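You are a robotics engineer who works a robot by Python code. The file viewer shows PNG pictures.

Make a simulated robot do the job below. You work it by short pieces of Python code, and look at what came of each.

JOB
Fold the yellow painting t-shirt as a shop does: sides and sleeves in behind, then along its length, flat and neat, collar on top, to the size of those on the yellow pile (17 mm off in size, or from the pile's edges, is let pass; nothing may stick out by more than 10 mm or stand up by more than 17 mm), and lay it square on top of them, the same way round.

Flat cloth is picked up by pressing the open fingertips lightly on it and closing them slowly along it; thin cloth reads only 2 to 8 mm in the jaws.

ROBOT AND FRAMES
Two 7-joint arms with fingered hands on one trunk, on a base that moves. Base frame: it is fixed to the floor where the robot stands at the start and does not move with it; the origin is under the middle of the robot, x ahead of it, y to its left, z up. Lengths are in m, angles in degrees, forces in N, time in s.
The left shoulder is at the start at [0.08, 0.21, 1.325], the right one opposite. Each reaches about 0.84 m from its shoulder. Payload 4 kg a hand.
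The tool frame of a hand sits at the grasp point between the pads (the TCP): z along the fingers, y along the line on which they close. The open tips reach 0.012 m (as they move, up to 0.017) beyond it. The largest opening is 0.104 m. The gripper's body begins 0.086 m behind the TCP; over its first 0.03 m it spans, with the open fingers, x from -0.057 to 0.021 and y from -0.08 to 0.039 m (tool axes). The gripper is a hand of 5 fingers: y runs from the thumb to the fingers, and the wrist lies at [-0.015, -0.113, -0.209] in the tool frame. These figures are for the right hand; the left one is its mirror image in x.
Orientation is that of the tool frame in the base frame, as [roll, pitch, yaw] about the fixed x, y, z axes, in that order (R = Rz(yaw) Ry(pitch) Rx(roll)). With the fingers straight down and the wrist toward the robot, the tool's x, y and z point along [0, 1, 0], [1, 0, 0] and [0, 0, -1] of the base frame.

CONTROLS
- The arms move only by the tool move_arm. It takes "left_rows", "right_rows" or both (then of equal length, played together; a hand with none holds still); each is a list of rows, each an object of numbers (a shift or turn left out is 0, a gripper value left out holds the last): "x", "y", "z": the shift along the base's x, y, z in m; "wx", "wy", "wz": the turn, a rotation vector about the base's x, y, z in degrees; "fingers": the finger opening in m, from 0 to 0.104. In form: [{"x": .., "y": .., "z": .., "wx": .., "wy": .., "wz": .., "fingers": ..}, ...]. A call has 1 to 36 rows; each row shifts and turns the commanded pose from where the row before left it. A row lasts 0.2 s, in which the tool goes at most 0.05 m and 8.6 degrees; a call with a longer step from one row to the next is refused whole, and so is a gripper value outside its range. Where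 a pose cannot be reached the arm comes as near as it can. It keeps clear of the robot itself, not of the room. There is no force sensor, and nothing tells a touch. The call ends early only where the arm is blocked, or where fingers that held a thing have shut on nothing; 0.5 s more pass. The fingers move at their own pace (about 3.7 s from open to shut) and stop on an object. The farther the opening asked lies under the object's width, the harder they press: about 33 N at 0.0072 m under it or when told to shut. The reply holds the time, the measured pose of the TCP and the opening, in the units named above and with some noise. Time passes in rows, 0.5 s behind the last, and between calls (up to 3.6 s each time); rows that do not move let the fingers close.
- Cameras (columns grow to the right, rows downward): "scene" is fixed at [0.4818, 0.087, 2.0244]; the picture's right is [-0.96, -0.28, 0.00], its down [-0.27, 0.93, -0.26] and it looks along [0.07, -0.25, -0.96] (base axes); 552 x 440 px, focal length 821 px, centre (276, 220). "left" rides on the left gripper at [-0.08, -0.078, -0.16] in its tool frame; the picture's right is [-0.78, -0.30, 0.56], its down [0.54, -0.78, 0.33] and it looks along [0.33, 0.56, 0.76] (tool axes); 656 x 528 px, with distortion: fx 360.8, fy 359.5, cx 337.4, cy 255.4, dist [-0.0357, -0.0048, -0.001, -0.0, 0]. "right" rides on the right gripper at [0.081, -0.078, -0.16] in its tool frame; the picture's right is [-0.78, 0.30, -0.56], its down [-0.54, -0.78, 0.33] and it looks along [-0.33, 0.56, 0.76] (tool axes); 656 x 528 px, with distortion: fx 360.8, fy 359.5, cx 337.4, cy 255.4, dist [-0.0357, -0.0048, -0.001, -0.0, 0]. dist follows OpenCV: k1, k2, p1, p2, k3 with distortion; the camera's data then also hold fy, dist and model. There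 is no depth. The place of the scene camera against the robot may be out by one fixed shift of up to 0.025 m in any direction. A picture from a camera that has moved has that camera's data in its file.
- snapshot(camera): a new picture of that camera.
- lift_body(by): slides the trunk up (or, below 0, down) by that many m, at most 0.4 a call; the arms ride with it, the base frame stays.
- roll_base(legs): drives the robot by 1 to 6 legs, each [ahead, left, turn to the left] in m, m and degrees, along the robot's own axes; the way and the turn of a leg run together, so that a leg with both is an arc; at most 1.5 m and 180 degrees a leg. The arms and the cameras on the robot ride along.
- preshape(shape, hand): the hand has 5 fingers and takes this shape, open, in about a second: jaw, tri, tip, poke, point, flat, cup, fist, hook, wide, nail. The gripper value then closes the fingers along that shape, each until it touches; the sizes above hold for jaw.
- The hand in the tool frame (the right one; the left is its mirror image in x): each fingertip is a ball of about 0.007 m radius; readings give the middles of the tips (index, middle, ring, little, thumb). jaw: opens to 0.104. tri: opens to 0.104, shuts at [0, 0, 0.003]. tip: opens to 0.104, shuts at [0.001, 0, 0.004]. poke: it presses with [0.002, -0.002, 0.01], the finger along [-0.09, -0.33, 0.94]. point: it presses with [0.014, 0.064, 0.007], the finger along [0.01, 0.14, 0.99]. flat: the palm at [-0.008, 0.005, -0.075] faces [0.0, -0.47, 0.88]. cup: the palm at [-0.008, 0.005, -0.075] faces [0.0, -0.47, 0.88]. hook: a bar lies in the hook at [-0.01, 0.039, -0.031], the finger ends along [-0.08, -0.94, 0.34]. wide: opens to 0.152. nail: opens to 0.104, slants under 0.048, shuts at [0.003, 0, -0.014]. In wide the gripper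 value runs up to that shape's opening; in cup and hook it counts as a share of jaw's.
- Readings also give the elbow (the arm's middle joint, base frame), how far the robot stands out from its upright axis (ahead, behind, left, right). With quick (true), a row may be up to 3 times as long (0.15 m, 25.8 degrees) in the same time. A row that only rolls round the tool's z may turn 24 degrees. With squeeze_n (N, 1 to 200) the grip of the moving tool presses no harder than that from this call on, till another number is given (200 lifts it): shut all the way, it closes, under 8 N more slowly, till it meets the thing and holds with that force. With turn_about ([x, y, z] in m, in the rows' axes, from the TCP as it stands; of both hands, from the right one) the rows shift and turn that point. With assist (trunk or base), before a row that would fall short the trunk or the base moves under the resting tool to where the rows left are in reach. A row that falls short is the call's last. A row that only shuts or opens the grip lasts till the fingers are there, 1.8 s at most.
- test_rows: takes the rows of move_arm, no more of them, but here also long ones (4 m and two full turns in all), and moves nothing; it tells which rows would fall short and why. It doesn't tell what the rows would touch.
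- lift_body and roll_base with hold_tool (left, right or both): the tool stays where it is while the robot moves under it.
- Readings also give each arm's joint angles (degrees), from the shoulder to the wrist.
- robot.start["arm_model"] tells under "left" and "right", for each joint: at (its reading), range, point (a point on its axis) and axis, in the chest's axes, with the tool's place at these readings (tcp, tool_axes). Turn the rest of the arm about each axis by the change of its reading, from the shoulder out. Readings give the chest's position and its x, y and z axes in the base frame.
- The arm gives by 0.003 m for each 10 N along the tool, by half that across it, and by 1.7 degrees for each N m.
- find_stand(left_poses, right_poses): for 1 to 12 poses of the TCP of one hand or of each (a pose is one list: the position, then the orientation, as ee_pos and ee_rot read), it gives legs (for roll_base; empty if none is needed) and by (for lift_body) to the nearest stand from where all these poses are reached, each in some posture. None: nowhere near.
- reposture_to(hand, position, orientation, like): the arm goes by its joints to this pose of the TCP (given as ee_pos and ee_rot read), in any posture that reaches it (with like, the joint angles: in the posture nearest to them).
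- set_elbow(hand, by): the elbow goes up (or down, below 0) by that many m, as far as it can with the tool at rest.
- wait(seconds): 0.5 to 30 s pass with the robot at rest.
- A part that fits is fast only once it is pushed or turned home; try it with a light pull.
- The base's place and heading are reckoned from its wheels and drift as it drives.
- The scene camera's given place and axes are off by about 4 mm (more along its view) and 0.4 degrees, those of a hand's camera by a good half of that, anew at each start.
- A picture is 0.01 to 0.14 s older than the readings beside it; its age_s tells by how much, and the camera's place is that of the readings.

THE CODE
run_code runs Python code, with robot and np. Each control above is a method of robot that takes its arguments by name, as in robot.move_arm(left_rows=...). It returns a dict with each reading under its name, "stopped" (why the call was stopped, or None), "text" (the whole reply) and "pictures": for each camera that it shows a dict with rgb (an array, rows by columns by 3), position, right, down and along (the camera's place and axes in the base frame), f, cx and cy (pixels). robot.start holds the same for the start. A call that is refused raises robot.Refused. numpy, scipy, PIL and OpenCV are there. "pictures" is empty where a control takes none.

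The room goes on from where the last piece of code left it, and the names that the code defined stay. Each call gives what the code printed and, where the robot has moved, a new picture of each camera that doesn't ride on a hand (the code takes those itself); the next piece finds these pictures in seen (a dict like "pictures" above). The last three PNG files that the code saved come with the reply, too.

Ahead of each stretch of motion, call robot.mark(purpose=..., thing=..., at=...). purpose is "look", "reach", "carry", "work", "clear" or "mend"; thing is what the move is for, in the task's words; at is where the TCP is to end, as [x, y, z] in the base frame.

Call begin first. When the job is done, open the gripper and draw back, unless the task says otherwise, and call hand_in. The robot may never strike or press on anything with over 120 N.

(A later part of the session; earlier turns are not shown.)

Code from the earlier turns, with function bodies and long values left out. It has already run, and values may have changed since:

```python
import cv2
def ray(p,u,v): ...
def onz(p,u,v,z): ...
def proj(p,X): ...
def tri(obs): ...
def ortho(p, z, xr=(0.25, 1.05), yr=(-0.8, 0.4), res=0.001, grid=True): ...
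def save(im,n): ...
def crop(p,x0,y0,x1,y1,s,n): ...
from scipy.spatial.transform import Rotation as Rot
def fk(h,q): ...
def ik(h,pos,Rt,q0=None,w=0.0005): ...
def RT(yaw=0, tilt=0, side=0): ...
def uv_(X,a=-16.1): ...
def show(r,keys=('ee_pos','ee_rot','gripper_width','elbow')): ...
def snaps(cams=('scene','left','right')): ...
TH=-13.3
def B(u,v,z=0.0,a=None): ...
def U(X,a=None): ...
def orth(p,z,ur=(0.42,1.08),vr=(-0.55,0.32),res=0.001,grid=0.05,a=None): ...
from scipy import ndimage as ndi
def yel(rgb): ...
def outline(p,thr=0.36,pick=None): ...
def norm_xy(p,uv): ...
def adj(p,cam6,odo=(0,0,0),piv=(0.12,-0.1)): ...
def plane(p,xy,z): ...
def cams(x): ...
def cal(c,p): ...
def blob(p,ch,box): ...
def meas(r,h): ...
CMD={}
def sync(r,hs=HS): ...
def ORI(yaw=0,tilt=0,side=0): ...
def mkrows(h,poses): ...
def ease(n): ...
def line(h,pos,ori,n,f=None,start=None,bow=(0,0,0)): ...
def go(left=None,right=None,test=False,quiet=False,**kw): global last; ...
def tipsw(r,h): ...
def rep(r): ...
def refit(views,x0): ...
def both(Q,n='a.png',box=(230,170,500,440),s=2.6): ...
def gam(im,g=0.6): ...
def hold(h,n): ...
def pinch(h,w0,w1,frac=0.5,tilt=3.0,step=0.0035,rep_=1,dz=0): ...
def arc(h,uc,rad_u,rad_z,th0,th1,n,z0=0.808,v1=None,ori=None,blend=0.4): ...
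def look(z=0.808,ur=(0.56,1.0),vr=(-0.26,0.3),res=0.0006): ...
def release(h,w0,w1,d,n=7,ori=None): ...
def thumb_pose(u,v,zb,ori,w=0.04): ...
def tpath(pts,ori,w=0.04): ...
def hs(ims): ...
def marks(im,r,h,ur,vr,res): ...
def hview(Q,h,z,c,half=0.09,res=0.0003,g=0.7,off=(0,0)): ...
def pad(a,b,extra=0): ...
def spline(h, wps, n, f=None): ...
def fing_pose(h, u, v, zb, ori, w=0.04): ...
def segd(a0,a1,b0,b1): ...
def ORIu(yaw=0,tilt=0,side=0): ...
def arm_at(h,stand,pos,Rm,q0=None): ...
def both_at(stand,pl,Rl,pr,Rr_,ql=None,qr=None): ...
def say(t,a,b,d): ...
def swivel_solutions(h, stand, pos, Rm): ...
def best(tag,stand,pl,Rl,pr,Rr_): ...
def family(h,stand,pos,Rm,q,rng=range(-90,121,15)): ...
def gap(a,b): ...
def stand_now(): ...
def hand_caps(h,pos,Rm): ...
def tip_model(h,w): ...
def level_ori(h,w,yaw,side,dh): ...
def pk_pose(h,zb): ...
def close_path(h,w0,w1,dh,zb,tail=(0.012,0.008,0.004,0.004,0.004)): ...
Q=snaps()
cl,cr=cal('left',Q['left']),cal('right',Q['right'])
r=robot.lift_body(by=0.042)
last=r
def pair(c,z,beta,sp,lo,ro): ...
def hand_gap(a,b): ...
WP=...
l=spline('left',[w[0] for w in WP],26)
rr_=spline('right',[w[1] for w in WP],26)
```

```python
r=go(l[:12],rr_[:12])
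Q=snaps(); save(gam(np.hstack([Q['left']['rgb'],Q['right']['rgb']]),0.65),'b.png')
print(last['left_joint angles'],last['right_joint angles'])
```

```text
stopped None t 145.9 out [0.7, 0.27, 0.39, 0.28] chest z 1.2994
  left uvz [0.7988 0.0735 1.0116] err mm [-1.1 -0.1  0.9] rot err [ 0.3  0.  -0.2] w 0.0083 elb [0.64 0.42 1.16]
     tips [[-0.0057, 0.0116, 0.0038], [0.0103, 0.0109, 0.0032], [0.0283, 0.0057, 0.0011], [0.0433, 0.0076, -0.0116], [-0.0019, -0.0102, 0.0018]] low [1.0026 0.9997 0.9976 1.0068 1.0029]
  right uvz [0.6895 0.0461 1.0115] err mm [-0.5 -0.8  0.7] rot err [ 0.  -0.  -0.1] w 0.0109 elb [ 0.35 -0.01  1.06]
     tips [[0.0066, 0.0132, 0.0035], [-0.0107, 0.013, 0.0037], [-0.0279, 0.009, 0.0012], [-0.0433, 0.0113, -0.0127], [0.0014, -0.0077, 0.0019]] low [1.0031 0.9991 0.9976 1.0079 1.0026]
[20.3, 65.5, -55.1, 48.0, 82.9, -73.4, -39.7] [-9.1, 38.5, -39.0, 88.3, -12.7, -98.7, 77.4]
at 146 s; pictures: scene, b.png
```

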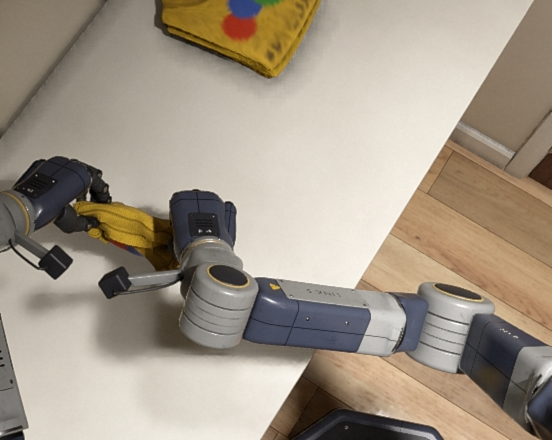

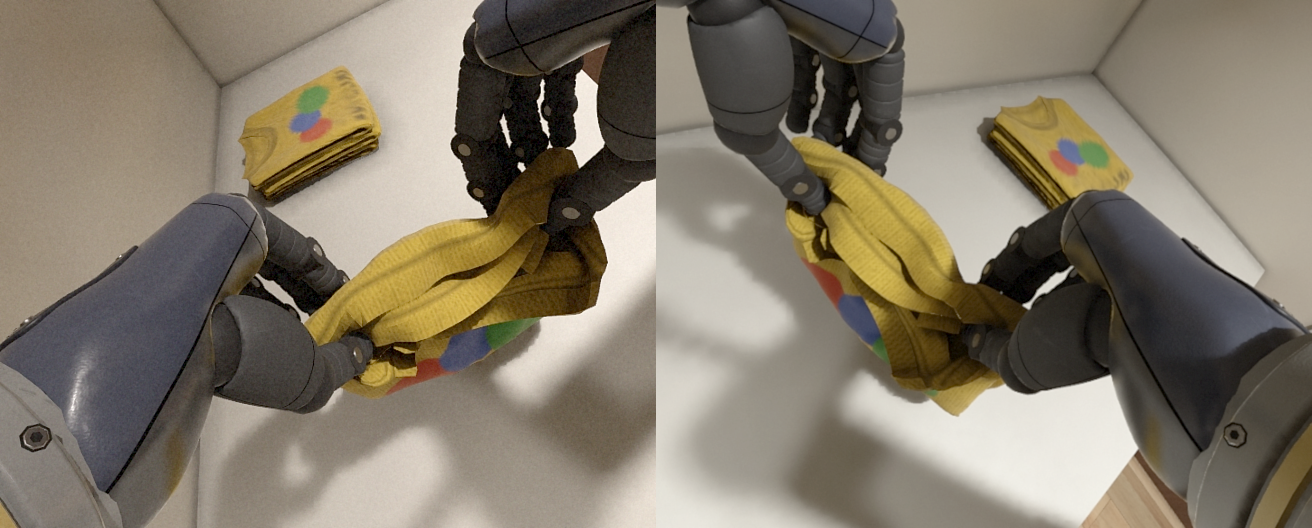

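```python
l2,r2=[],[]
for i,(a,b) in enumerate(zip(l[12:],rr_[12:])):
    d=(a[0]-b[0]); d/=np.linalg.norm(d); e=0.0025*min(1,(i+1)/6)
    l2.append((a[0]+d*e,a[1],None)); r2.append((b[0]-d*e,b[1],None))
r=go(l2,r2)
Q=snaps(); save(gam(np.hstack([Q['left']['rgb'],Q['right']['rgb']]),0.65),'b.png')
print(last['left_joint angles'],last['right_joint angles'],stand_now())
save(orth(cal('scene',Q['scene']),0.9,(0.42,0.8),(-0.3,0.15),0.0005,0.02),'c.png')
```

```text
stopped None t 151.9 out [0.55, 0.27, 0.3, 0.37] chest z 1.2997
  left uvz [ 0.5818 -0.0142  1.0606] err mm [-0.7 -0.2  0.6] rot err [ 0.1  0.3 -0.2] w 0.0083 elb [0.61 0.35 1.13]
     tips [[-0.0057, 0.0116, 0.0038], [0.0103, 0.0109, 0.0032], [0.0283, 0.0057, 0.0011], [0.0433, 0.0076, -0.0116], [0.0, -0.0093, 0.0019]] low [1.0517 1.0483 1.0458 1.0545 1.0515]
  right uvz [ 0.5511 -0.1286  1.0598] err mm [-0.5 -0.6 -0.2] rot err [ 0.3 -0.1 -0. ] w 0.0109 elb [ 0.24 -0.09  1.04]
     tips [[0.0066, 0.0132, 0.0035], [-0.0098, 0.0124, 0.0041], [-0.0279, 0.009, 0.0012], [-0.0433, 0.0113, -0.0127], [0.0027, -0.0078, 0.0022]] low [1.0515 1.0468 1.0451 1.0548 1.0511]
[2.2, 57.2, -68.3, 98.7, 19.9, -94.6, 81.8] [38.5, 34.1, -26.1, 102.4, 47.0, -98.7, -9.7] (np.float64(0.2089163432028412), np.float64(0.2777096353077305), -26.499999999999996, np.float64(1.2997))
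at 152 s; pictures: scene, b.png, c.png
```

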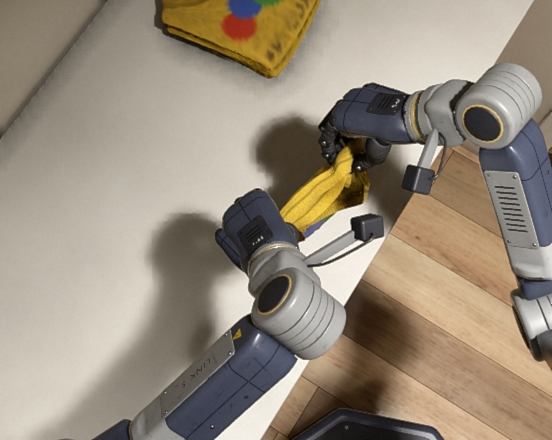

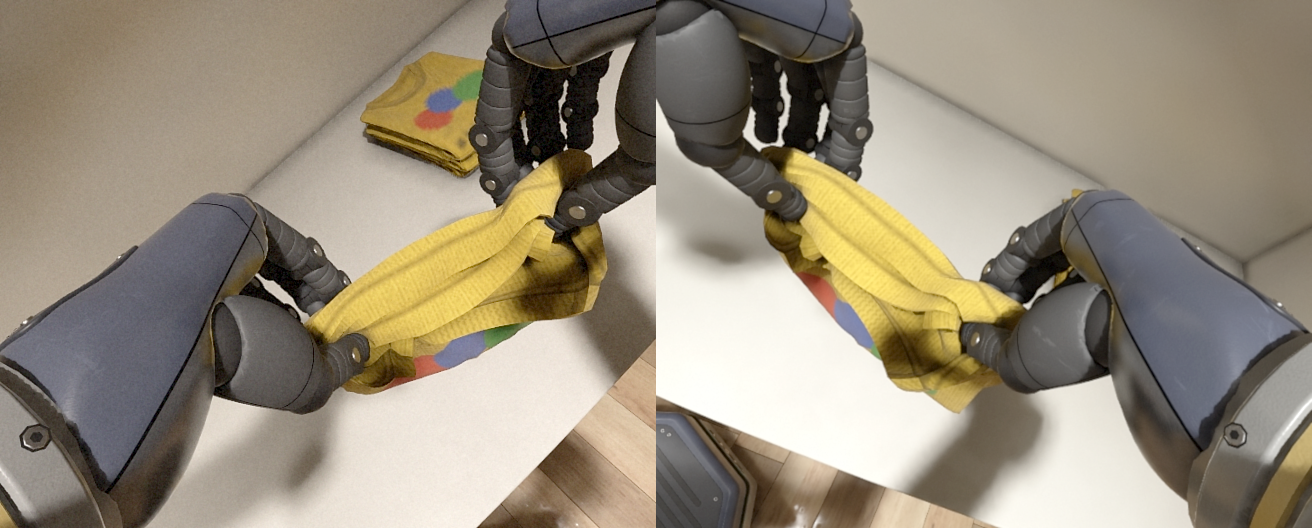

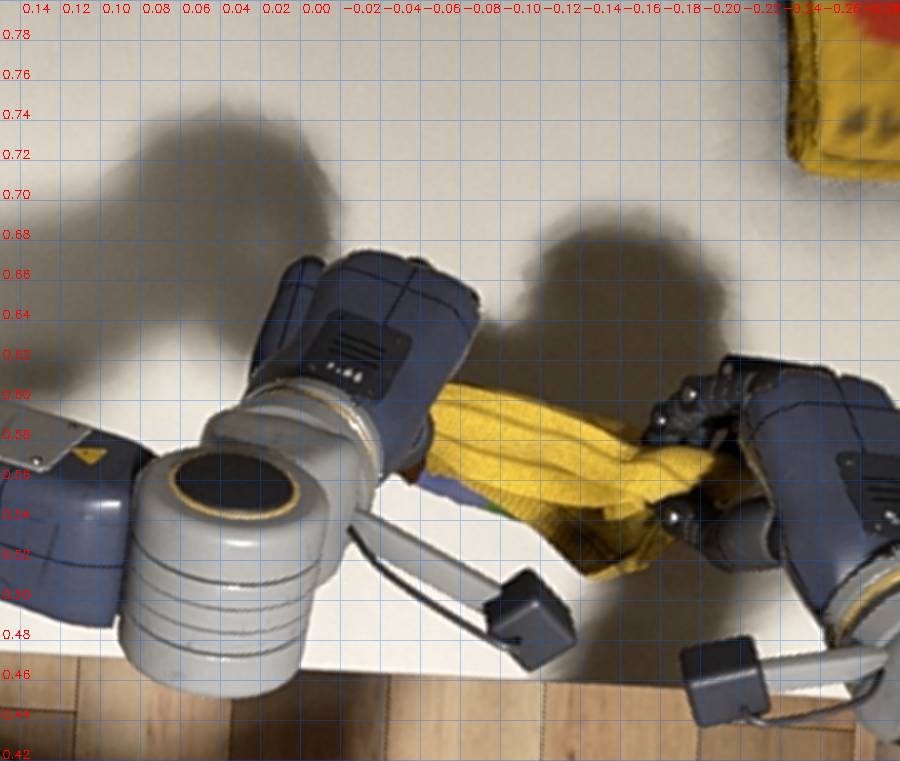

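```python
r=robot.roll_base(legs=[[0.202,-0.377,18.5]]); last=r; sync(r); rep(r); print(stand_now())
Q=snaps(); save(gam(np.hstack([Q['left']['rgb'],Q['right']['rgb']]),0.65),'b.png')
save(hs([gam(orth(cal(h,Q[h]),0.858,(0.64,1.0),(-0.5,-0.2),0.0006,0.02),0.65) for h in ('left','right','scene')]),'c.png')
```

```text
stopped None t 155.4 out [0.55, 0.27, 0.3, 0.38] chest z 1.2997
  left uvz [ 0.7408 -0.2992  1.0605] err mm [0. 0. 0.] rot err [0. 0. 0.] w 0.0083 elb [0.64 0.05 1.13]
     tips [[-0.0057, 0.0116, 0.0038], [0.0103, 0.0109, 0.0032], [0.0283, 0.0057, 0.0011], [0.0433, 0.0076, -0.0116], [0.0, -0.0093, 0.0019]] low [1.0515 1.0482 1.0458 1.0545 1.0514]
  right uvz [ 0.7488 -0.417   1.0596] err mm [0. 0. 0.] rot err [0. 0. 0.] w 0.0109 elb [ 0.44 -0.48  1.04]
     tips [[0.0066, 0.0132, 0.0035], [-0.011, 0.012, 0.004], [-0.0279, 0.009, 0.0012], [-0.0433, 0.0113, -0.0127], [0.0027, -0.0078, 0.0022]] low [1.0513 1.0464 1.0449 1.0546 1.0509]
(np.float64(0.2927251546995599), np.float64(-0.14463800954838502), -7.800000000000001, np.float64(1.2997))
at 156 s; pictures: scene, b.png, c.png
```

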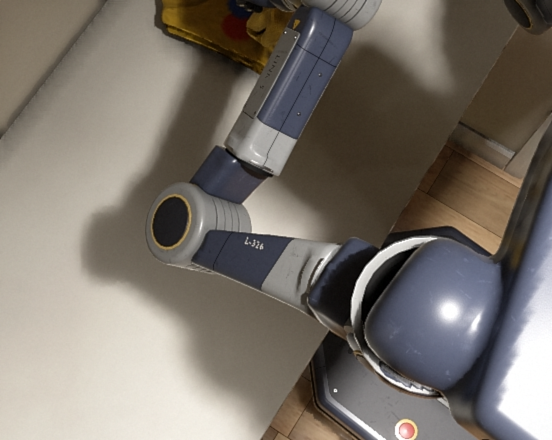

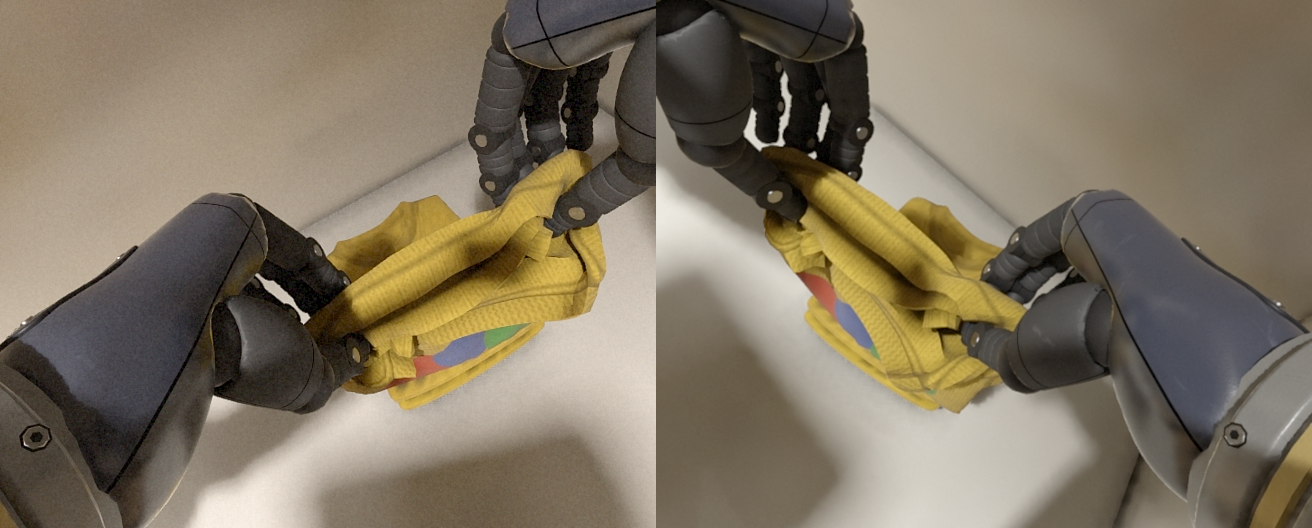

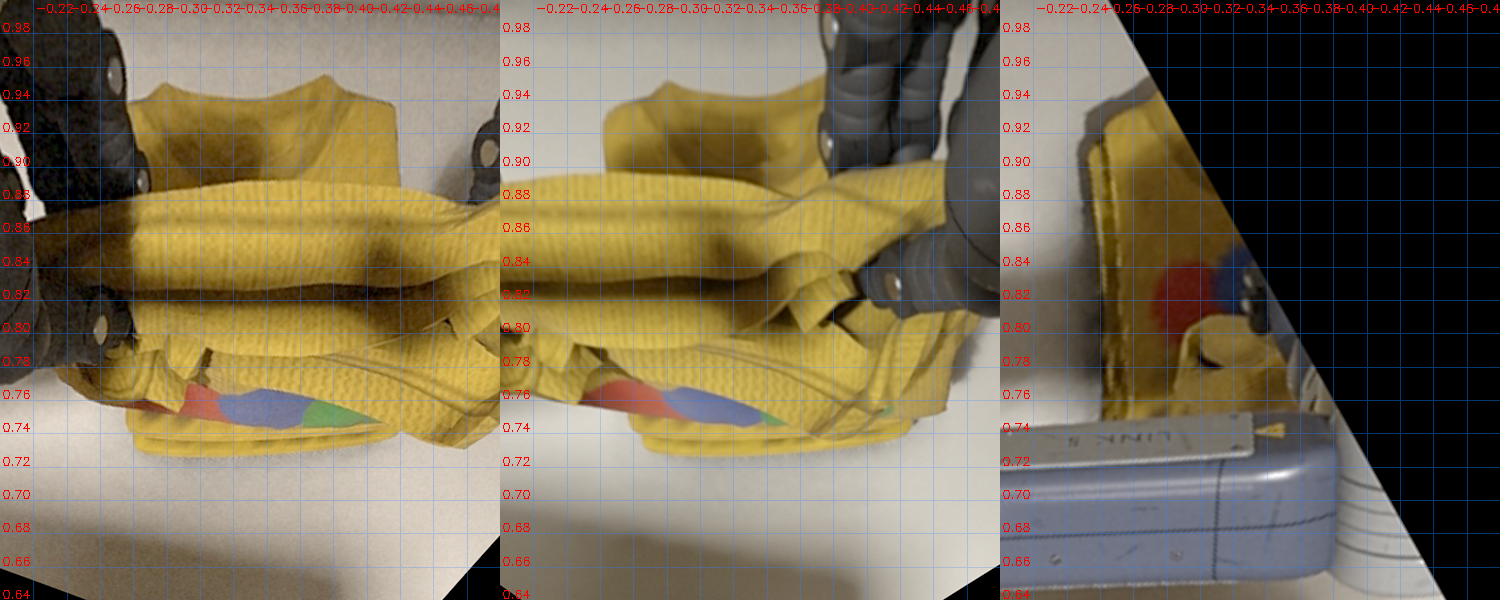

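```python
cl,cr=cal('left',Q['left']),cal('right',Q['right'])
def px(p,u,v,z): return proj(p,B(u,v,z))[0]
print('pile left tip',U(tri([(cl,*px(cl,0.950,-0.299,0.858)),(cr,*px(cr,0.951,-0.3005,0.858))])[0]).round(3))
BET=3.7
def cv_(u): return (u,-0.3572+(u-0.745)*np.tan(np.radians(BET)))
WP=[pair(cv_(0.740),1.022,BET,0.118,(-8,0,-14),(12,0,14)),
    pair(cv_(0.777),0.996,BET,0.118,(-7,-4,-15),(10,-4,15)),
    pair(cv_(0.824),0.957,BET,0.118,(-6,-8,-16),(8,-8,16)),
    pair(cv_(0.857),0.917,BET,0.118,(-5,-12,-17),(7,-12,17))]
l=spline('left',[w[0] for w in WP],20); rr_=spline('right',[w[1] for w in WP],20)
print([round(float(hand_gap(a,b)),3) for a,b in zip(l,rr_)][::3])
t=go(l,rr_,test=True)
if 'every row' in t['text']:
    r=go(l,rr_); print(last['left_joint angles'],last['right_joint angles'])
    Q=snaps(); save(gam(np.hstack([Q['left']['rgb'],Q['right']['rgb']]),0.65),'b.png')
    save(hs([gam(orth(cal(h,Q[h]),0.865,(0.66,1.0),(-0.49,-0.22),0.00055,0.02),0.65) for h in ('left','right','scene')]),'c.png')
```

```text
pile left tip [ 0.957 -0.298  0.849]
[0.025, 0.024, 0.022, 0.02, 0.019, 0.02, 0.02]
every row is in reach
left fingertips at the last pose, as now bent (base frame): [[0.771, -0.488, 0.913], [0.775, -0.473, 0.909], [0.774, -0.454, 0.907], [0.781, -0.437, 0.915], [0.753, -0.477, 0.917]]
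right fingertips at the last pose, as now bent (base frame): [[0.756, -0.589, 0.914], [0.753, -0.605, 0.908], [0.749, -0.622, 0.907], [0.752, -0.64, 0.914], [0.736, -0.591, 0.918]]
stopped None t 160.5 out [0.67, 0.27, 0.31, 0.36] chest z 1.2992
  left uvz [ 0.8527 -0.2899  0.9166] err mm [-0.5  1.2 -0.4] rot err [-0.  -0.3  0.3] w 0.0055 elb [0.63 0.05 1.11]
     tips [[-0.0052, 0.0099, 0.0039], [0.0105, 0.0095, 0.0047], [0.0285, 0.0053, 0.0012], [0.0418, 0.0066, -0.0125], [-0.0003, -0.0092, 0.0032]] low [0.9054 0.9003 0.8993 0.908  0.9086]
  right uvz [ 0.8613 -0.4077  0.9173] err mm [0.5 1.1 0.3] rot err [-0.2 -0.1 -0. ] w 0.0109 elb [ 0.51 -0.47  1.08]
     tips [[0.0066, 0.0132, 0.0035], [-0.0101, 0.012, 0.0035], [-0.0263, 0.0081, 0.0006], [-0.0433, 0.0113, -0.0127], [0.0027, -0.0078, 0.0022]] low [0.9062 0.9017 0.9006 0.9076 0.9106]
[2.1, 53.2, -64.2, 61.5, 31.0, -65.3, 67.3] [22.2, 44.9, -28.4, 57.2, 40.7, -77.0, -10.7]
at 161 s; pictures: scene, b.png, c.png
```

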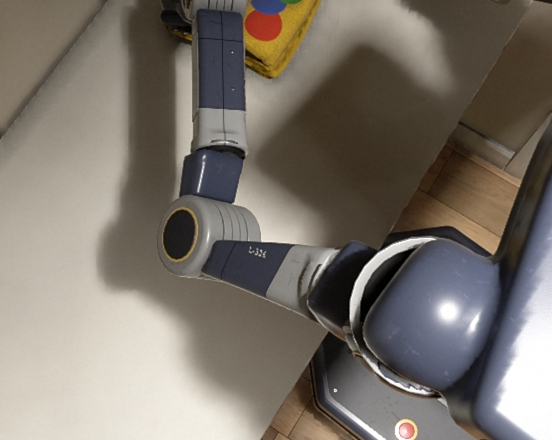

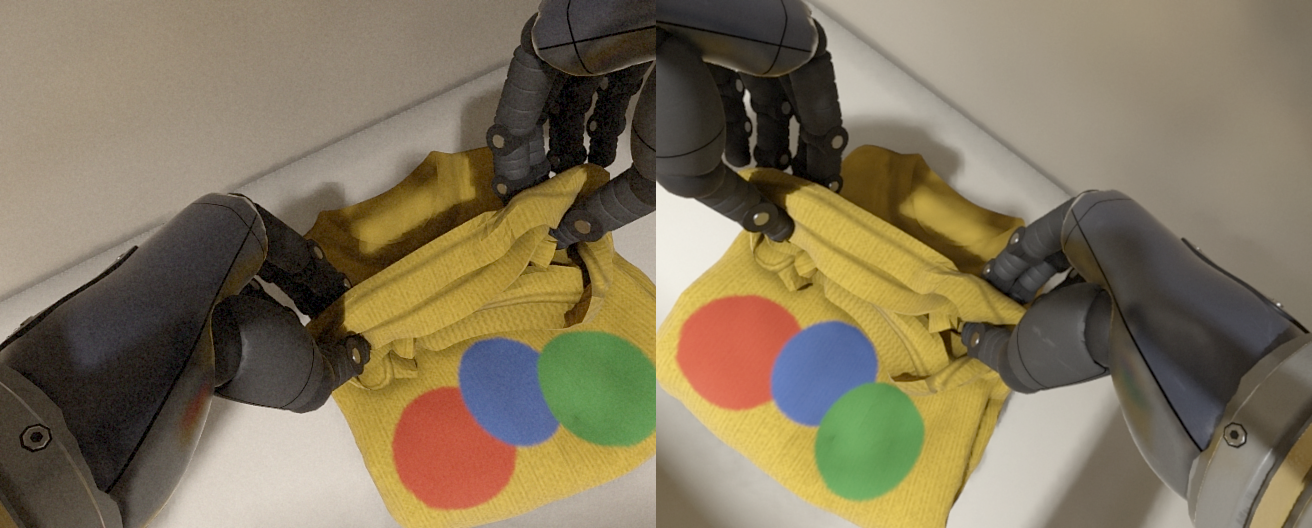

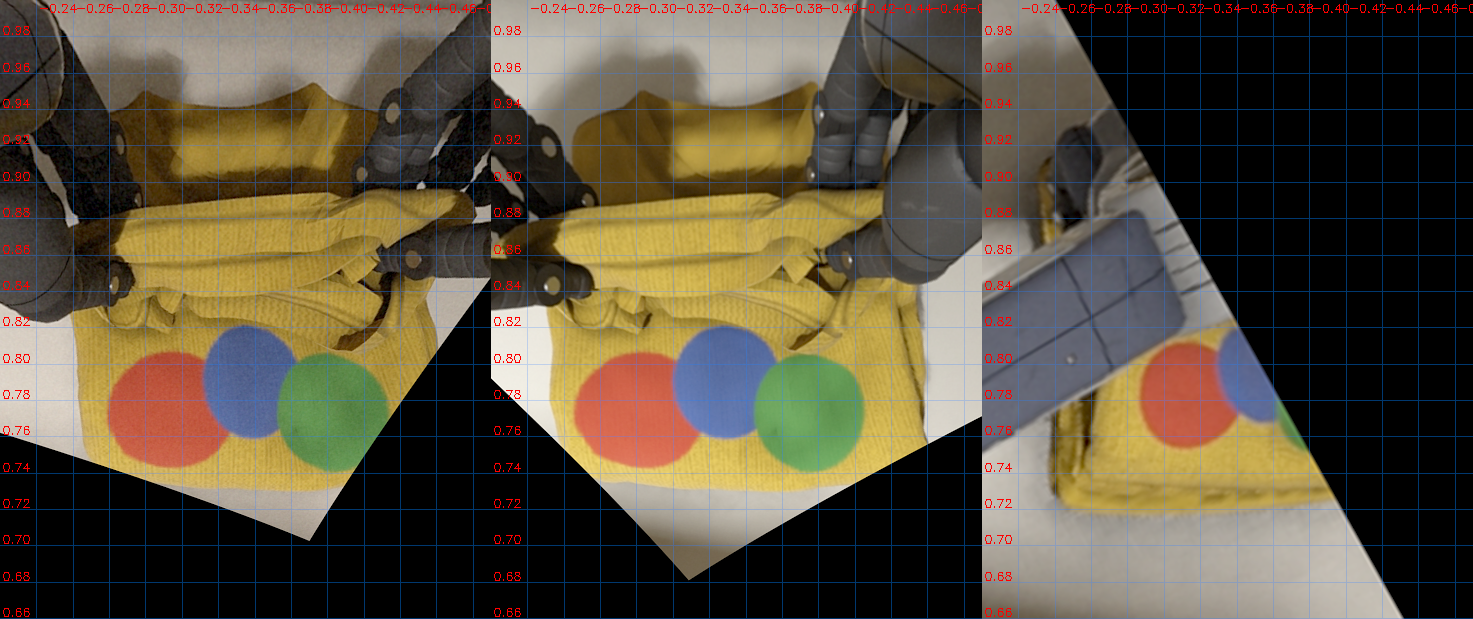

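```python
def col_mask(p,kind):
    f=p['rgb'].astype(float); R_,G_,B_=f[...,0],f[...,1],f[...,2]
    m={'red':(R_>1.9*G_)&(R_>70),'blue':(B_>1.15*R_)&(B_>1.15*G_)&(B_>50),'green':(G_>1.15*R_)&(G_>1.2*B_)&(G_>45)}[kind]
    m=ndi.binary_opening(m,iterations=1); lab,n=ndi.label(m)
    return lab,n
def blob_at(p,kind,X):
    lab,n=col_mask(p,kind); uv=proj(p,X)[0]; cs=np.array(ndi.center_of_mass(lab>0,lab,range(1,n+1)))[:,::-1]; ar=ndi.sum(lab>0,lab,range(1,n+1))
    i=np.argmin(np.linalg.norm(cs-uv,axis=1)+1000*(ar<60)); return lab==i+1
def blob3(Q,kind,guess,cams=('left','right')):
    pts={}
    for c in cams:
        p=cal(c,Q[c]); yy,xx=np.nonzero(blob_at(p,kind,B(*guess))); xy=norm_xy(p,np.stack([xx,yy],1)); pts[c]=(p,xy)
    def cen(c,z):
        p,xy=pts[c]; W=plane(p,xy,z); wt=(np.linalg.norm(W-p['position'],axis=1)/np.sqrt(1+(xy**2).sum(1)))**3; return U((W*wt[:,None]).sum(0)/wt.sum())
    zs=np.arange(0.85,0.93,0.001); d=[np.linalg.norm(cen(cams[0],z)-cen(cams[1],z)) for z in zs]; z=zs[np.argmin(d)]
    return ((cen(cams[0],z)+cen(cams[1],z))/2).round(4),round(min(d),4)
for k,g in(('red',(0.775,-0.315,0.885)),('blue',(0.79,-0.355,0.885))): print(k,blob3(Q,k,g))
save(hs([gam(orth(cal(h,Q[h]),0.878,(0.70,0.88),(-0.47,-0.24),0.0004,0.01),0.65) for h in ('left','right','scene')]),'c.png')
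crop(Q['scene'],225,0,335,90,9,'a.png');
```

```text
red (array([ 0.7802, -0.3119,  0.902 ]), np.float64(0.0005))
blue (array([ 0.794 , -0.3513,  0.893 ]), np.float64(0.0004))
at 161 s; pictures: c.png, a.png
```

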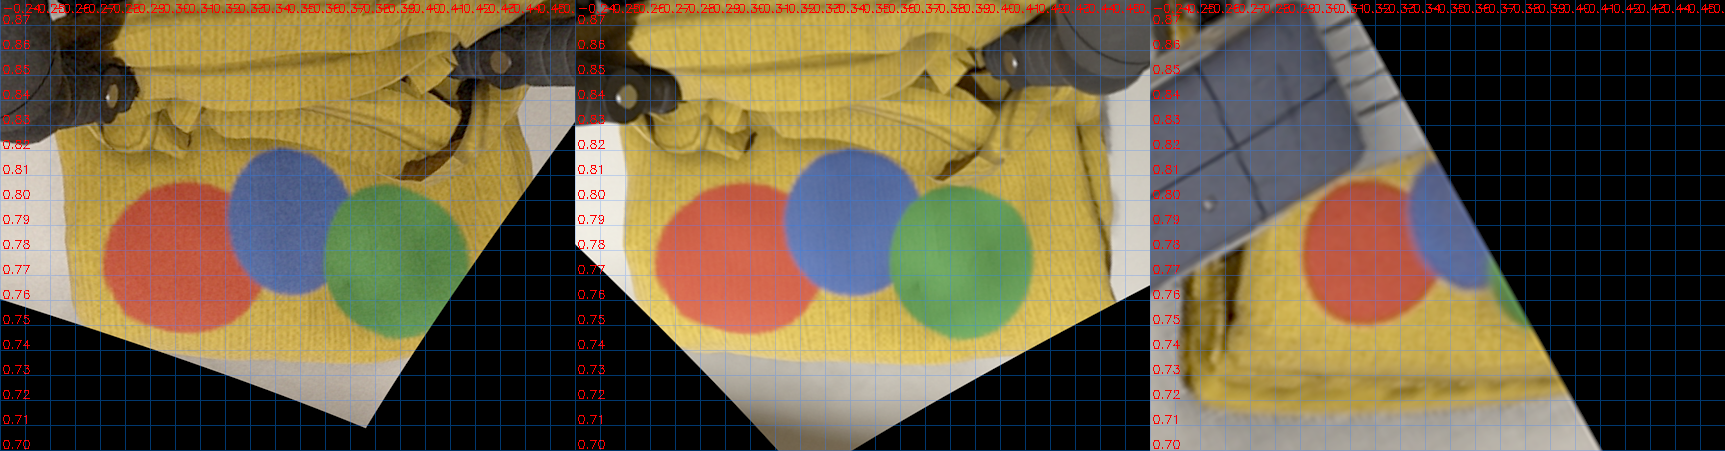

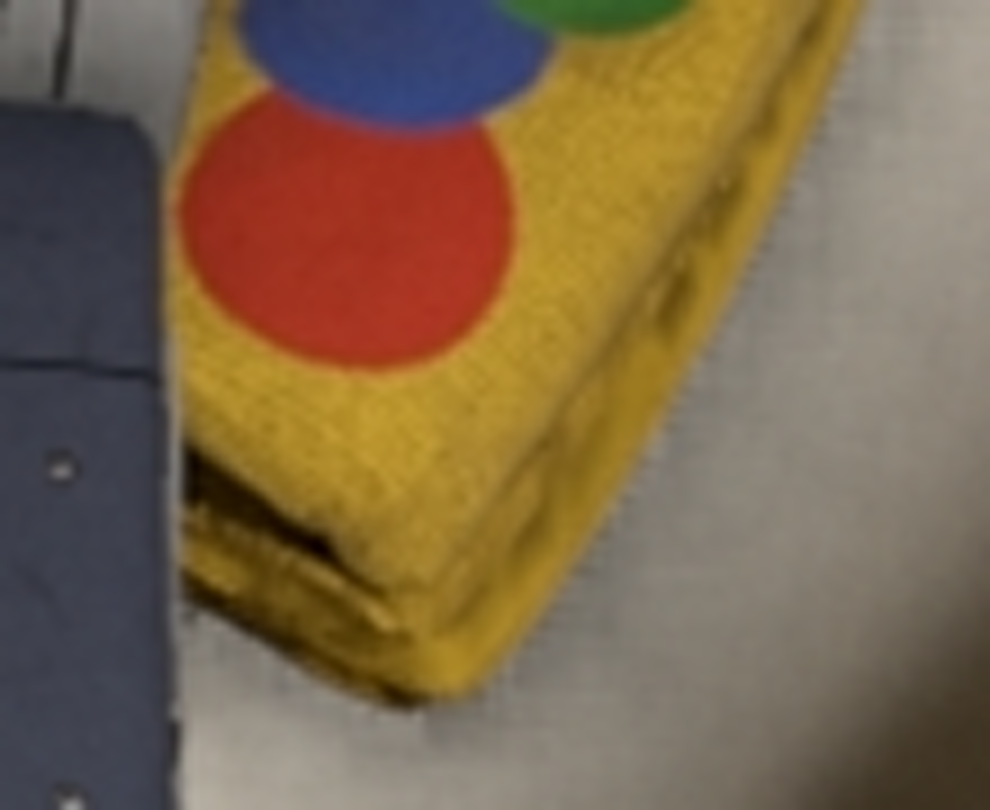

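```python
def cv_(u): return (u,-0.3592+(u-0.745)*np.tan(np.radians(BET)))
a,b=pair(cv_(0.876),0.893,BET,0.119,(-4,-16,-17),(5,-16,17))
l=line('left',B(*a[0]),a[1],6,bow=(0,0,0.002)); rr_=line('right',B(*b[0]),b[1],6,bow=(0,0,0.002))
print(hand_gap(l[-1],rr_[-1]))
t=go(l,rr_,test=True)
if 'every row' in t['text']:
    r=go(l,rr_); print(last['left_joint angles'],last['right_joint angles'])
    Q=snaps(); save(gam(np.hstack([Q['left']['rgb'],Q['right']['rgb']]),0.65),'b.png')
    for k,g in(('red',(0.785,-0.315,0.895)),('blue',(0.80,-0.355,0.89))): print(k,blob3(Q,k,g))
    save(hs([gam(orth(cal(h,Q[h]),0.875,(0.70,0.98),(-0.48,-0.23),0.0005,0.02),0.65) for h in ('left','right','scene')]),'c.png')
```

```text
0.016748453766681964
every row is in reach
left fingertips at the last pose, as now bent (base frame): [[0.787, -0.492, 0.888], [0.792, -0.476, 0.883], [0.79, -0.458, 0.883], [0.797, -0.441, 0.89], [0.77, -0.481, 0.893]]
right fingertips at the last pose, as now bent (base frame): [[0.775, -0.595, 0.889], [0.771, -0.61, 0.885], [0.765, -0.627, 0.883], [0.769, -0.646, 0.89], [0.754, -0.597, 0.895]]
stopped None t 162.9 out [0.69, 0.27, 0.29, 0.35] chest z 1.2992
  left uvz [ 0.8716 -0.291   0.8933] err mm [-0.5  0.4  0.3] rot err [-0.  -0.2  0. ] w 0.0026 elb [0.64 0.03 1.12]
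     tips [[-0.0069, 0.0095, 0.0052], [0.0111, 0.0102, 0.0053], [0.0281, 0.0027, 0.0005], [0.0429, 0.004, -0.012], [0.0005, -0.0134, 0.0039]] low [0.8809 0.8755 0.8772 0.8842 0.8862]
  right uvz [ 0.8797 -0.4091  0.894 ] err mm [-0.1  1.   1. ] rot err [-0.2  0.1 -0.1] w 0.0101 elb [ 0.53 -0.46  1.09]
     tips [[0.0067, 0.0132, 0.0039], [-0.0101, 0.012, 0.0035], [-0.0263, 0.0081, 0.0006], [-0.0428, 0.0099, -0.0122], [0.0019, -0.0075, 0.0017]] low [0.8816 0.8776 0.8769 0.8836 0.888 ]
[-2.3, 55.4, -61.0, 49.2, 36.7, -61.5, 61.7] [17.8, 50.3, -28.1, 43.9, 40.6, -73.3, -10.1]
red (array([ 0.7936, -0.3114,  0.899 ]), np.float64(0.0009))
blue (array([ 0.8044, -0.3513,  0.893 ]), np.float64(0.0001))
at 163 s; pictures: scene, b.png, c.png
```

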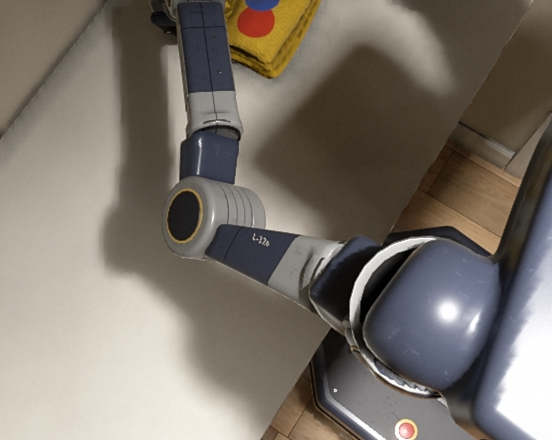

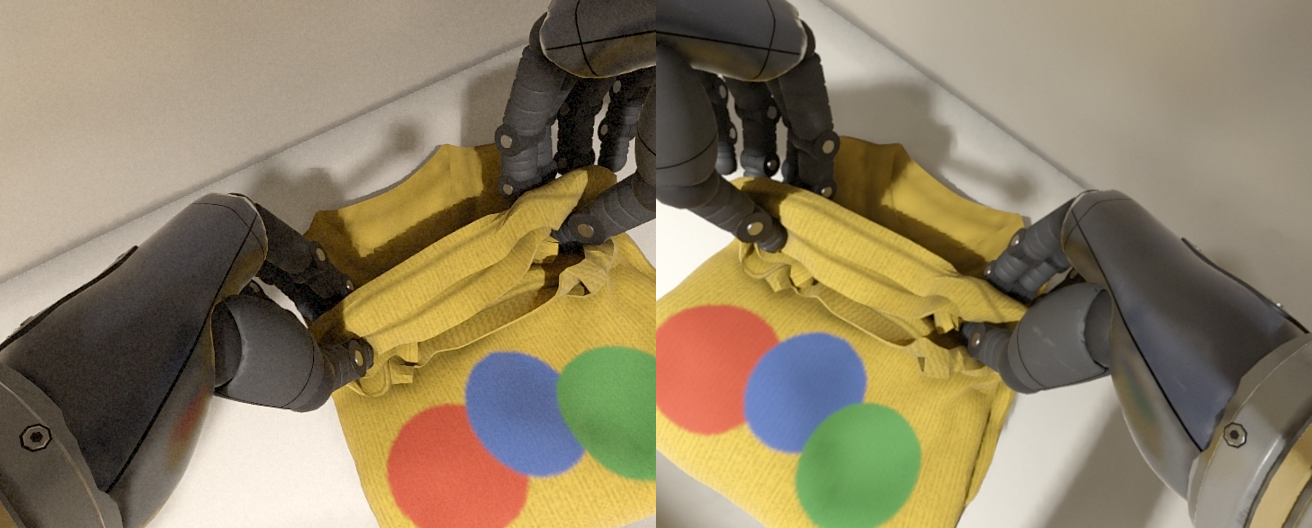

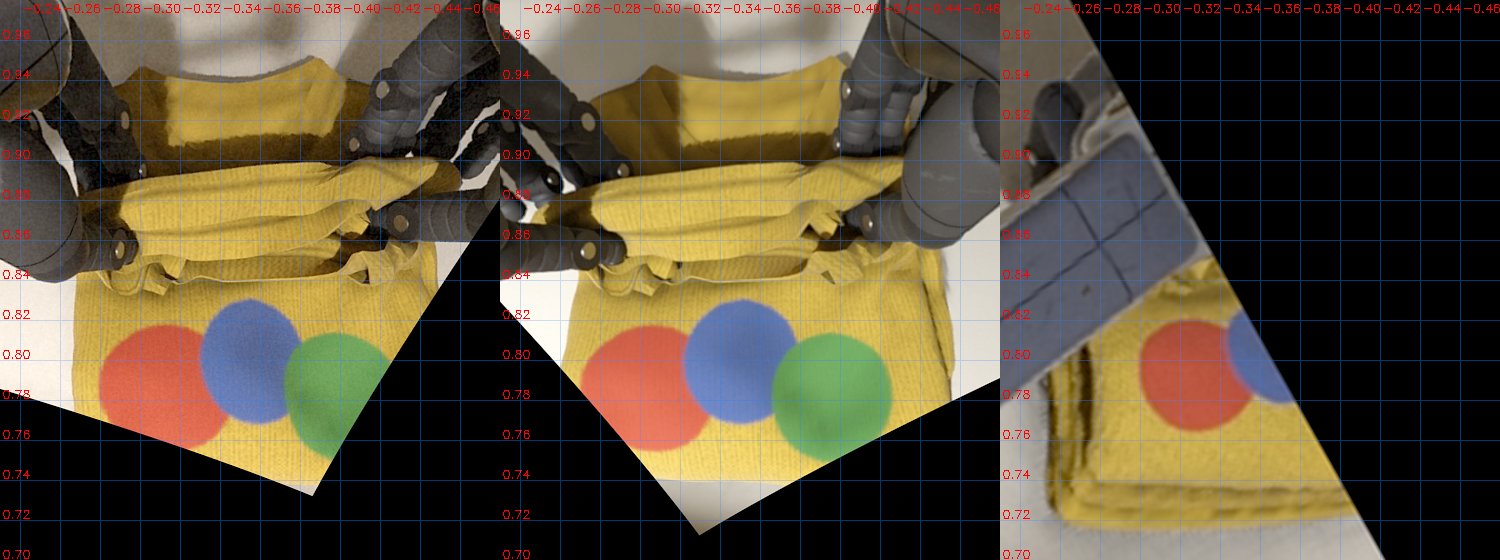

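```python
cl,cr=cal('left',Q['left']),cal('right',Q['right'])
print('wall',U(onz(cl,400,92,0.801)).round(3),U(onz(cl,100,232,0.801)).round(3),U(onz(cr,300,85,0.801)).round(3),U(onz(cr,410,180,0.801)).round(3))
robot.mark(purpose='clear',thing='folded yellow t-shirt',at=B(0.84,-0.295,0.93).tolist())
a=release('left',0.008,0.046,B(0.0,0,0.014),n=8); b=release('right',0.010,0.046,B(0.0,0,0.014),n=8)
oL=ORI(BET-6,20,-15); oR=ORI(BET+6,20,15); WS=0.036
def lane(h,u): return cv_(u)[1]-0.003+(0.052 if h=='left' else -0.052)
a2=line('left',thumb_pose(0.812,lane('left',0.812),0.916,oL,0.046),oL,8,0.046,start=a[-1],bow=(0,0,0.014)); b2=line('right',thumb_pose(0.818,lane('right',0.818),0.916,oR,0.046),oR,8,0.046,start=b[-1],bow=(0,0,0.014))
print([round(float(hand_gap(x,y)),3) for x,y in zip(a+a2,b+b2)])
t=go(a+a2,b+b2,test=True)
if 'every row' in t['text']:
    r=go(a+a2,b+b2); print(last['left_joint angles'],last['right_joint angles'])
    Q=snaps(); save(gam(np.hstack([Q['left']['rgb'],Q['right']['rgb']]),0.65),'b.png')
    for k,g in(('red',(0.795,-0.315,0.895)),('blue',(0.805,-0.355,0.89))): print(k,blob3(Q,k,g))
    save(hs([gam(orth(cal(h,Q[h]),0.89,(0.70,0.98),(-0.48,-0.23),0.0005,0.02),0.65) for h in ('left','right','scene')]),'c.png')
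```

```text
wall [ 1.054 -0.404  0.801] [ 1.066 -0.084  0.801] [ 1.065 -0.285  0.801] [ 1.045 -0.42   0.801]
[0.017, 0.017, 0.017, 0.017, 0.017, 0.017, 0.017, 0.017, 0.016, 0.015, 0.014, 0.013, 0.012, 0.011, 0.01, 0.01]
every row is in reach
left fingertips at the last pose, as now bent (base frame): [[0.753, -0.501, 0.937], [0.76, -0.485, 0.933], [0.759, -0.466, 0.93], [0.761, -0.448, 0.938], [0.735, -0.488, 0.929]]
right fingertips at the last pose, as now bent (base frame): [[0.742, -0.583, 0.939], [0.742, -0.598, 0.936], [0.738, -0.615, 0.932], [0.735, -0.634, 0.941], [0.722, -0.586, 0.933]]
stopped None t 166.7 out [0.64, 0.27, 0.31, 0.36] chest z 1.2995
  left uvz [ 0.8381 -0.3054  0.9365] err mm [-1.3  0.8  0.4] rot err [-0.   0.1  0.2] w 0.0437 elb [0.6  0.07 1.08]
     tips [[-0.0062, 0.0299, 0.0042], [0.0101, 0.0301, 0.0033], [0.0274, 0.031, 0.0002], [0.0427, 0.0334, -0.0124], [0.0, -0.0315, 0.0034]] low [0.9374 0.9343 0.9332 0.9418 0.9157]
  right uvz [ 0.8446 -0.4048  0.9369] err mm [-0.6  0.9  0.8] rot err [-0.2 -0.2  0. ] w 0.0439 elb [ 0.4  -0.43  1.01]
     tips [[0.0057, 0.0298, 0.0034], [-0.0114, 0.0298, 0.0043], [-0.0281, 0.0298, 0.001], [-0.0434, 0.0321, -0.0114], [-0.001, -0.0305, 0.0017]] low [0.9385 0.9335 0.9325 0.9409 0.9176]
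[5.0, 43.8, -78.8, 76.8, -12.9, -63.1, 91.4] [34.0, 20.2, -26.0, 82.2, 49.5, -55.8, -32.3]
red (array([ 0.7989, -0.3207,  0.9   ]), np.float64(0.0005))
blue (array([ 0.8049, -0.3514,  0.891 ]), np.float64(0.0005))
at 167 s; pictures: scene, b.png, c.png
```

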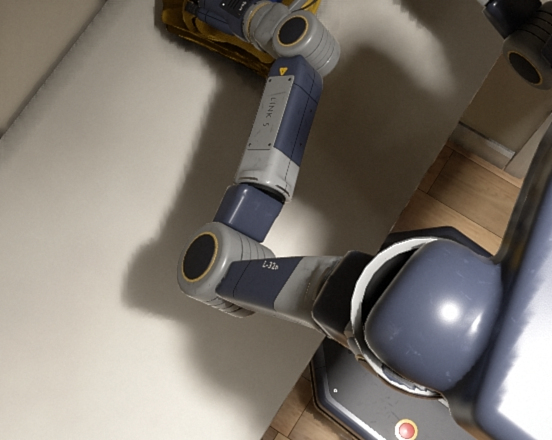

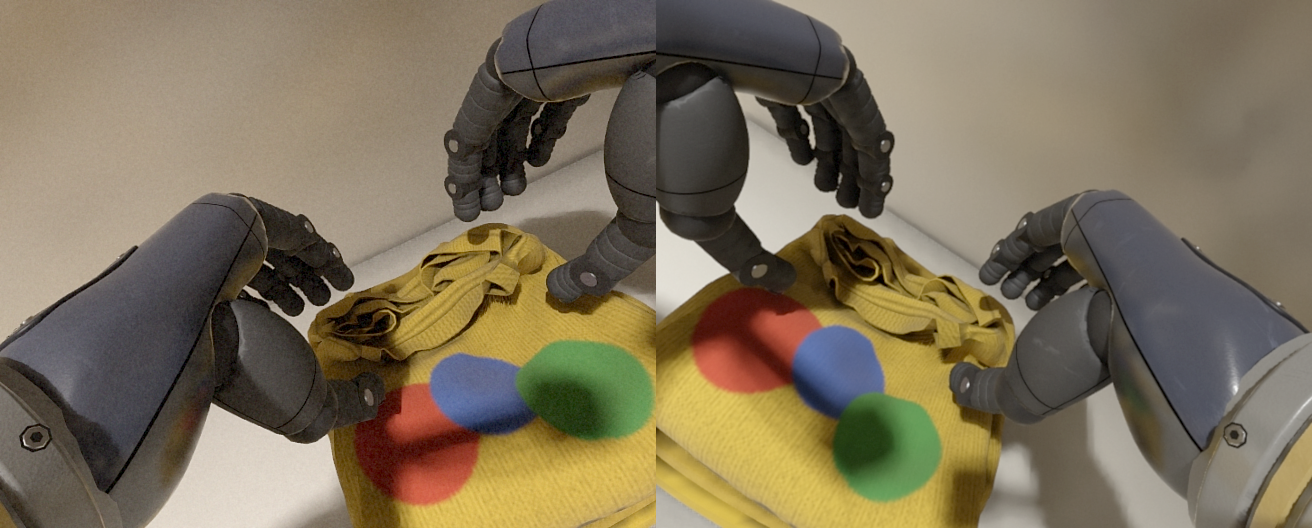

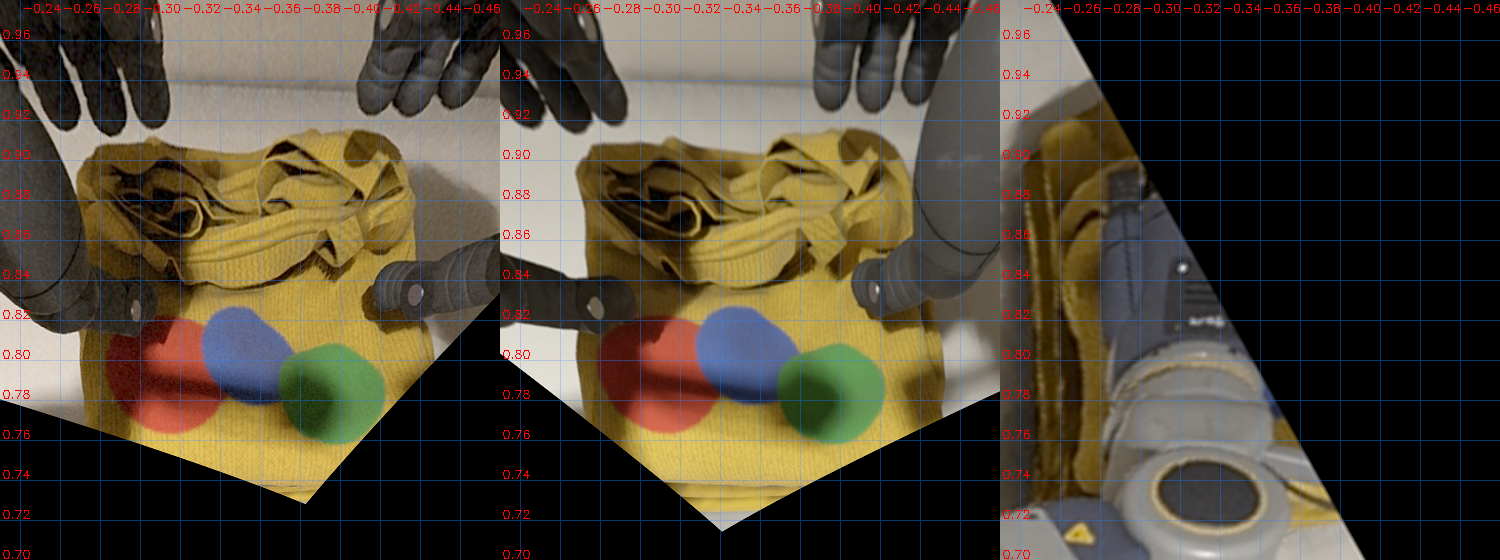

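```python
save(gam(cv2.resize(Q['left']['rgb'][205:385,295:585],None,fx=4.6,fy=4.6,interpolation=cv2.INTER_CUBIC),0.6),'a.png')
save(gam(cv2.resize(Q['right']['rgb'][200:390,130:380],None,fx=5,fy=5,interpolation=cv2.INTER_CUBIC),0.6),'b.png')
def stereo(Q,ur,vr,zs,res=0.001,win=7,cams=('left','right')):
    best_=None
    for z in zs:
        I=[np.log(orth(cal(c,Q[c]),z,ur,vr,res,0).astype(np.float32)+20) for c in cams]
        I=[i-cv2.GaussianBlur(i,(0,0),6) for i in I]; g=lambda x:cv2.GaussianBlur(x,(0,0),win/2)
        s=g((I[0]*I[1]).sum(-1))/np.sqrt(g((I[0]**2).sum(-1))*g((I[1]**2).sum(-1))+1e-9)
        if best_ is None: best_=s; Z=np.full(s.shape,z)
        else: m=s>best_; Z[m]=z; best_=np.maximum(best_,s)
    return Z,best_
def ztable(Z,Sx,ur,vr,step=10,thr=0.6):
    print('  u \\ v',' '.join('%4d'%round(1000*(vr[1]-0.001*j)) for j in range(5,Z.shape[1],step)))
    for i in range(5,Z.shape[0],step):
        print('%.3f  '%(ur[1]-0.001*i),' '.join(('%4d'%round(1000*Z[i,j])) if Sx[i,j]>thr else '   .' for j in range(5,Z.shape[1],step)))
ur,vr=(0.74,0.93),(-0.455,-0.255)
Z,Sx=stereo(Q,ur,vr,np.arange(0.84,0.935,0.002)); ztable(Z,Sx,ur,vr)
```

```text
u \ v -260 -270 -280 -290 -300 -310 -320 -330 -340 -350 -360 -370 -380 -390 -400 -410 -420 -430 -440 -450
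0.925    880    .  872  874  876    .  882  882  880  878  884  888  886  856  886  886  884  882    .    .
0.915    884    .  880  882  886  872  892  892  890  888  892  896  896  858  894  890  892  890  908    .
0.905      .  892  892  890  896  880  900  900  900  898  902  894  894  892  900  896  896  894    .    .
0.895      .  896  898  898  902  894  890  910  910  906  912  914  888  882  902  902  900  896    .    .
0.885      .    .  898  898  898  896  896  920  920  916  934  890  890  890  898  906  902  912    .    .
0.875      .    .  878  902  898  896  922  928  928  926  932  934  932  898  902  908    .    .  890    .
0.865      .    .  934  934  934  892  892  934  886  934  892  896  912  906    .    .  934    .  892    .
0.855      .    .    .  888  904  892  894  882  884  890  894  904  908  862  876    .    .    .  840    .
0.845      .    .    .    .  894  898  878  884  884  884  886  900  880  878  882  924    .  862  856    .
0.835      .    .    .    .    .    .  888  886  884  878  886  876  888  922  888  850  854  872  868  840
0.825    888    .    .    .  844    .  894  892  892  886  880  878  878  870  872  884  882  882  852  858
0.815    904  904    .    .  840  898  898  898  896  896  882  878  878  878  882  884  882  888  882  876
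0.805    890  896  898    .  854  902  902  900  898  876  878  884  882  880  882  882  884  890  884    .
0.795    892  896  896  904  900  902  902  900  900  894  892  890  886  876  884  884  886  900    .  880
0.785    882  894  894  902  900  898  898  900  900  898  892  892  894  886  882  886  922  902  892    .
0.775    864  874    .  900  900  900  914  908  900  898  898  894  888  886  884    .  844    .    .    .
0.765    870  878    .  900  898  902  896  898  898  898  898  896  894  890  876  862  852  840  840  840
0.755    886  888  896  904    .  914  918  910  912  918  894  894  894  894  878    .  860  850  842    .
0.745      .  910  908  912  922  930    .    .  932  934  934  922  914  896  886  876  866  858    .    .
at 167 s; pictures: a.png, b.png
```

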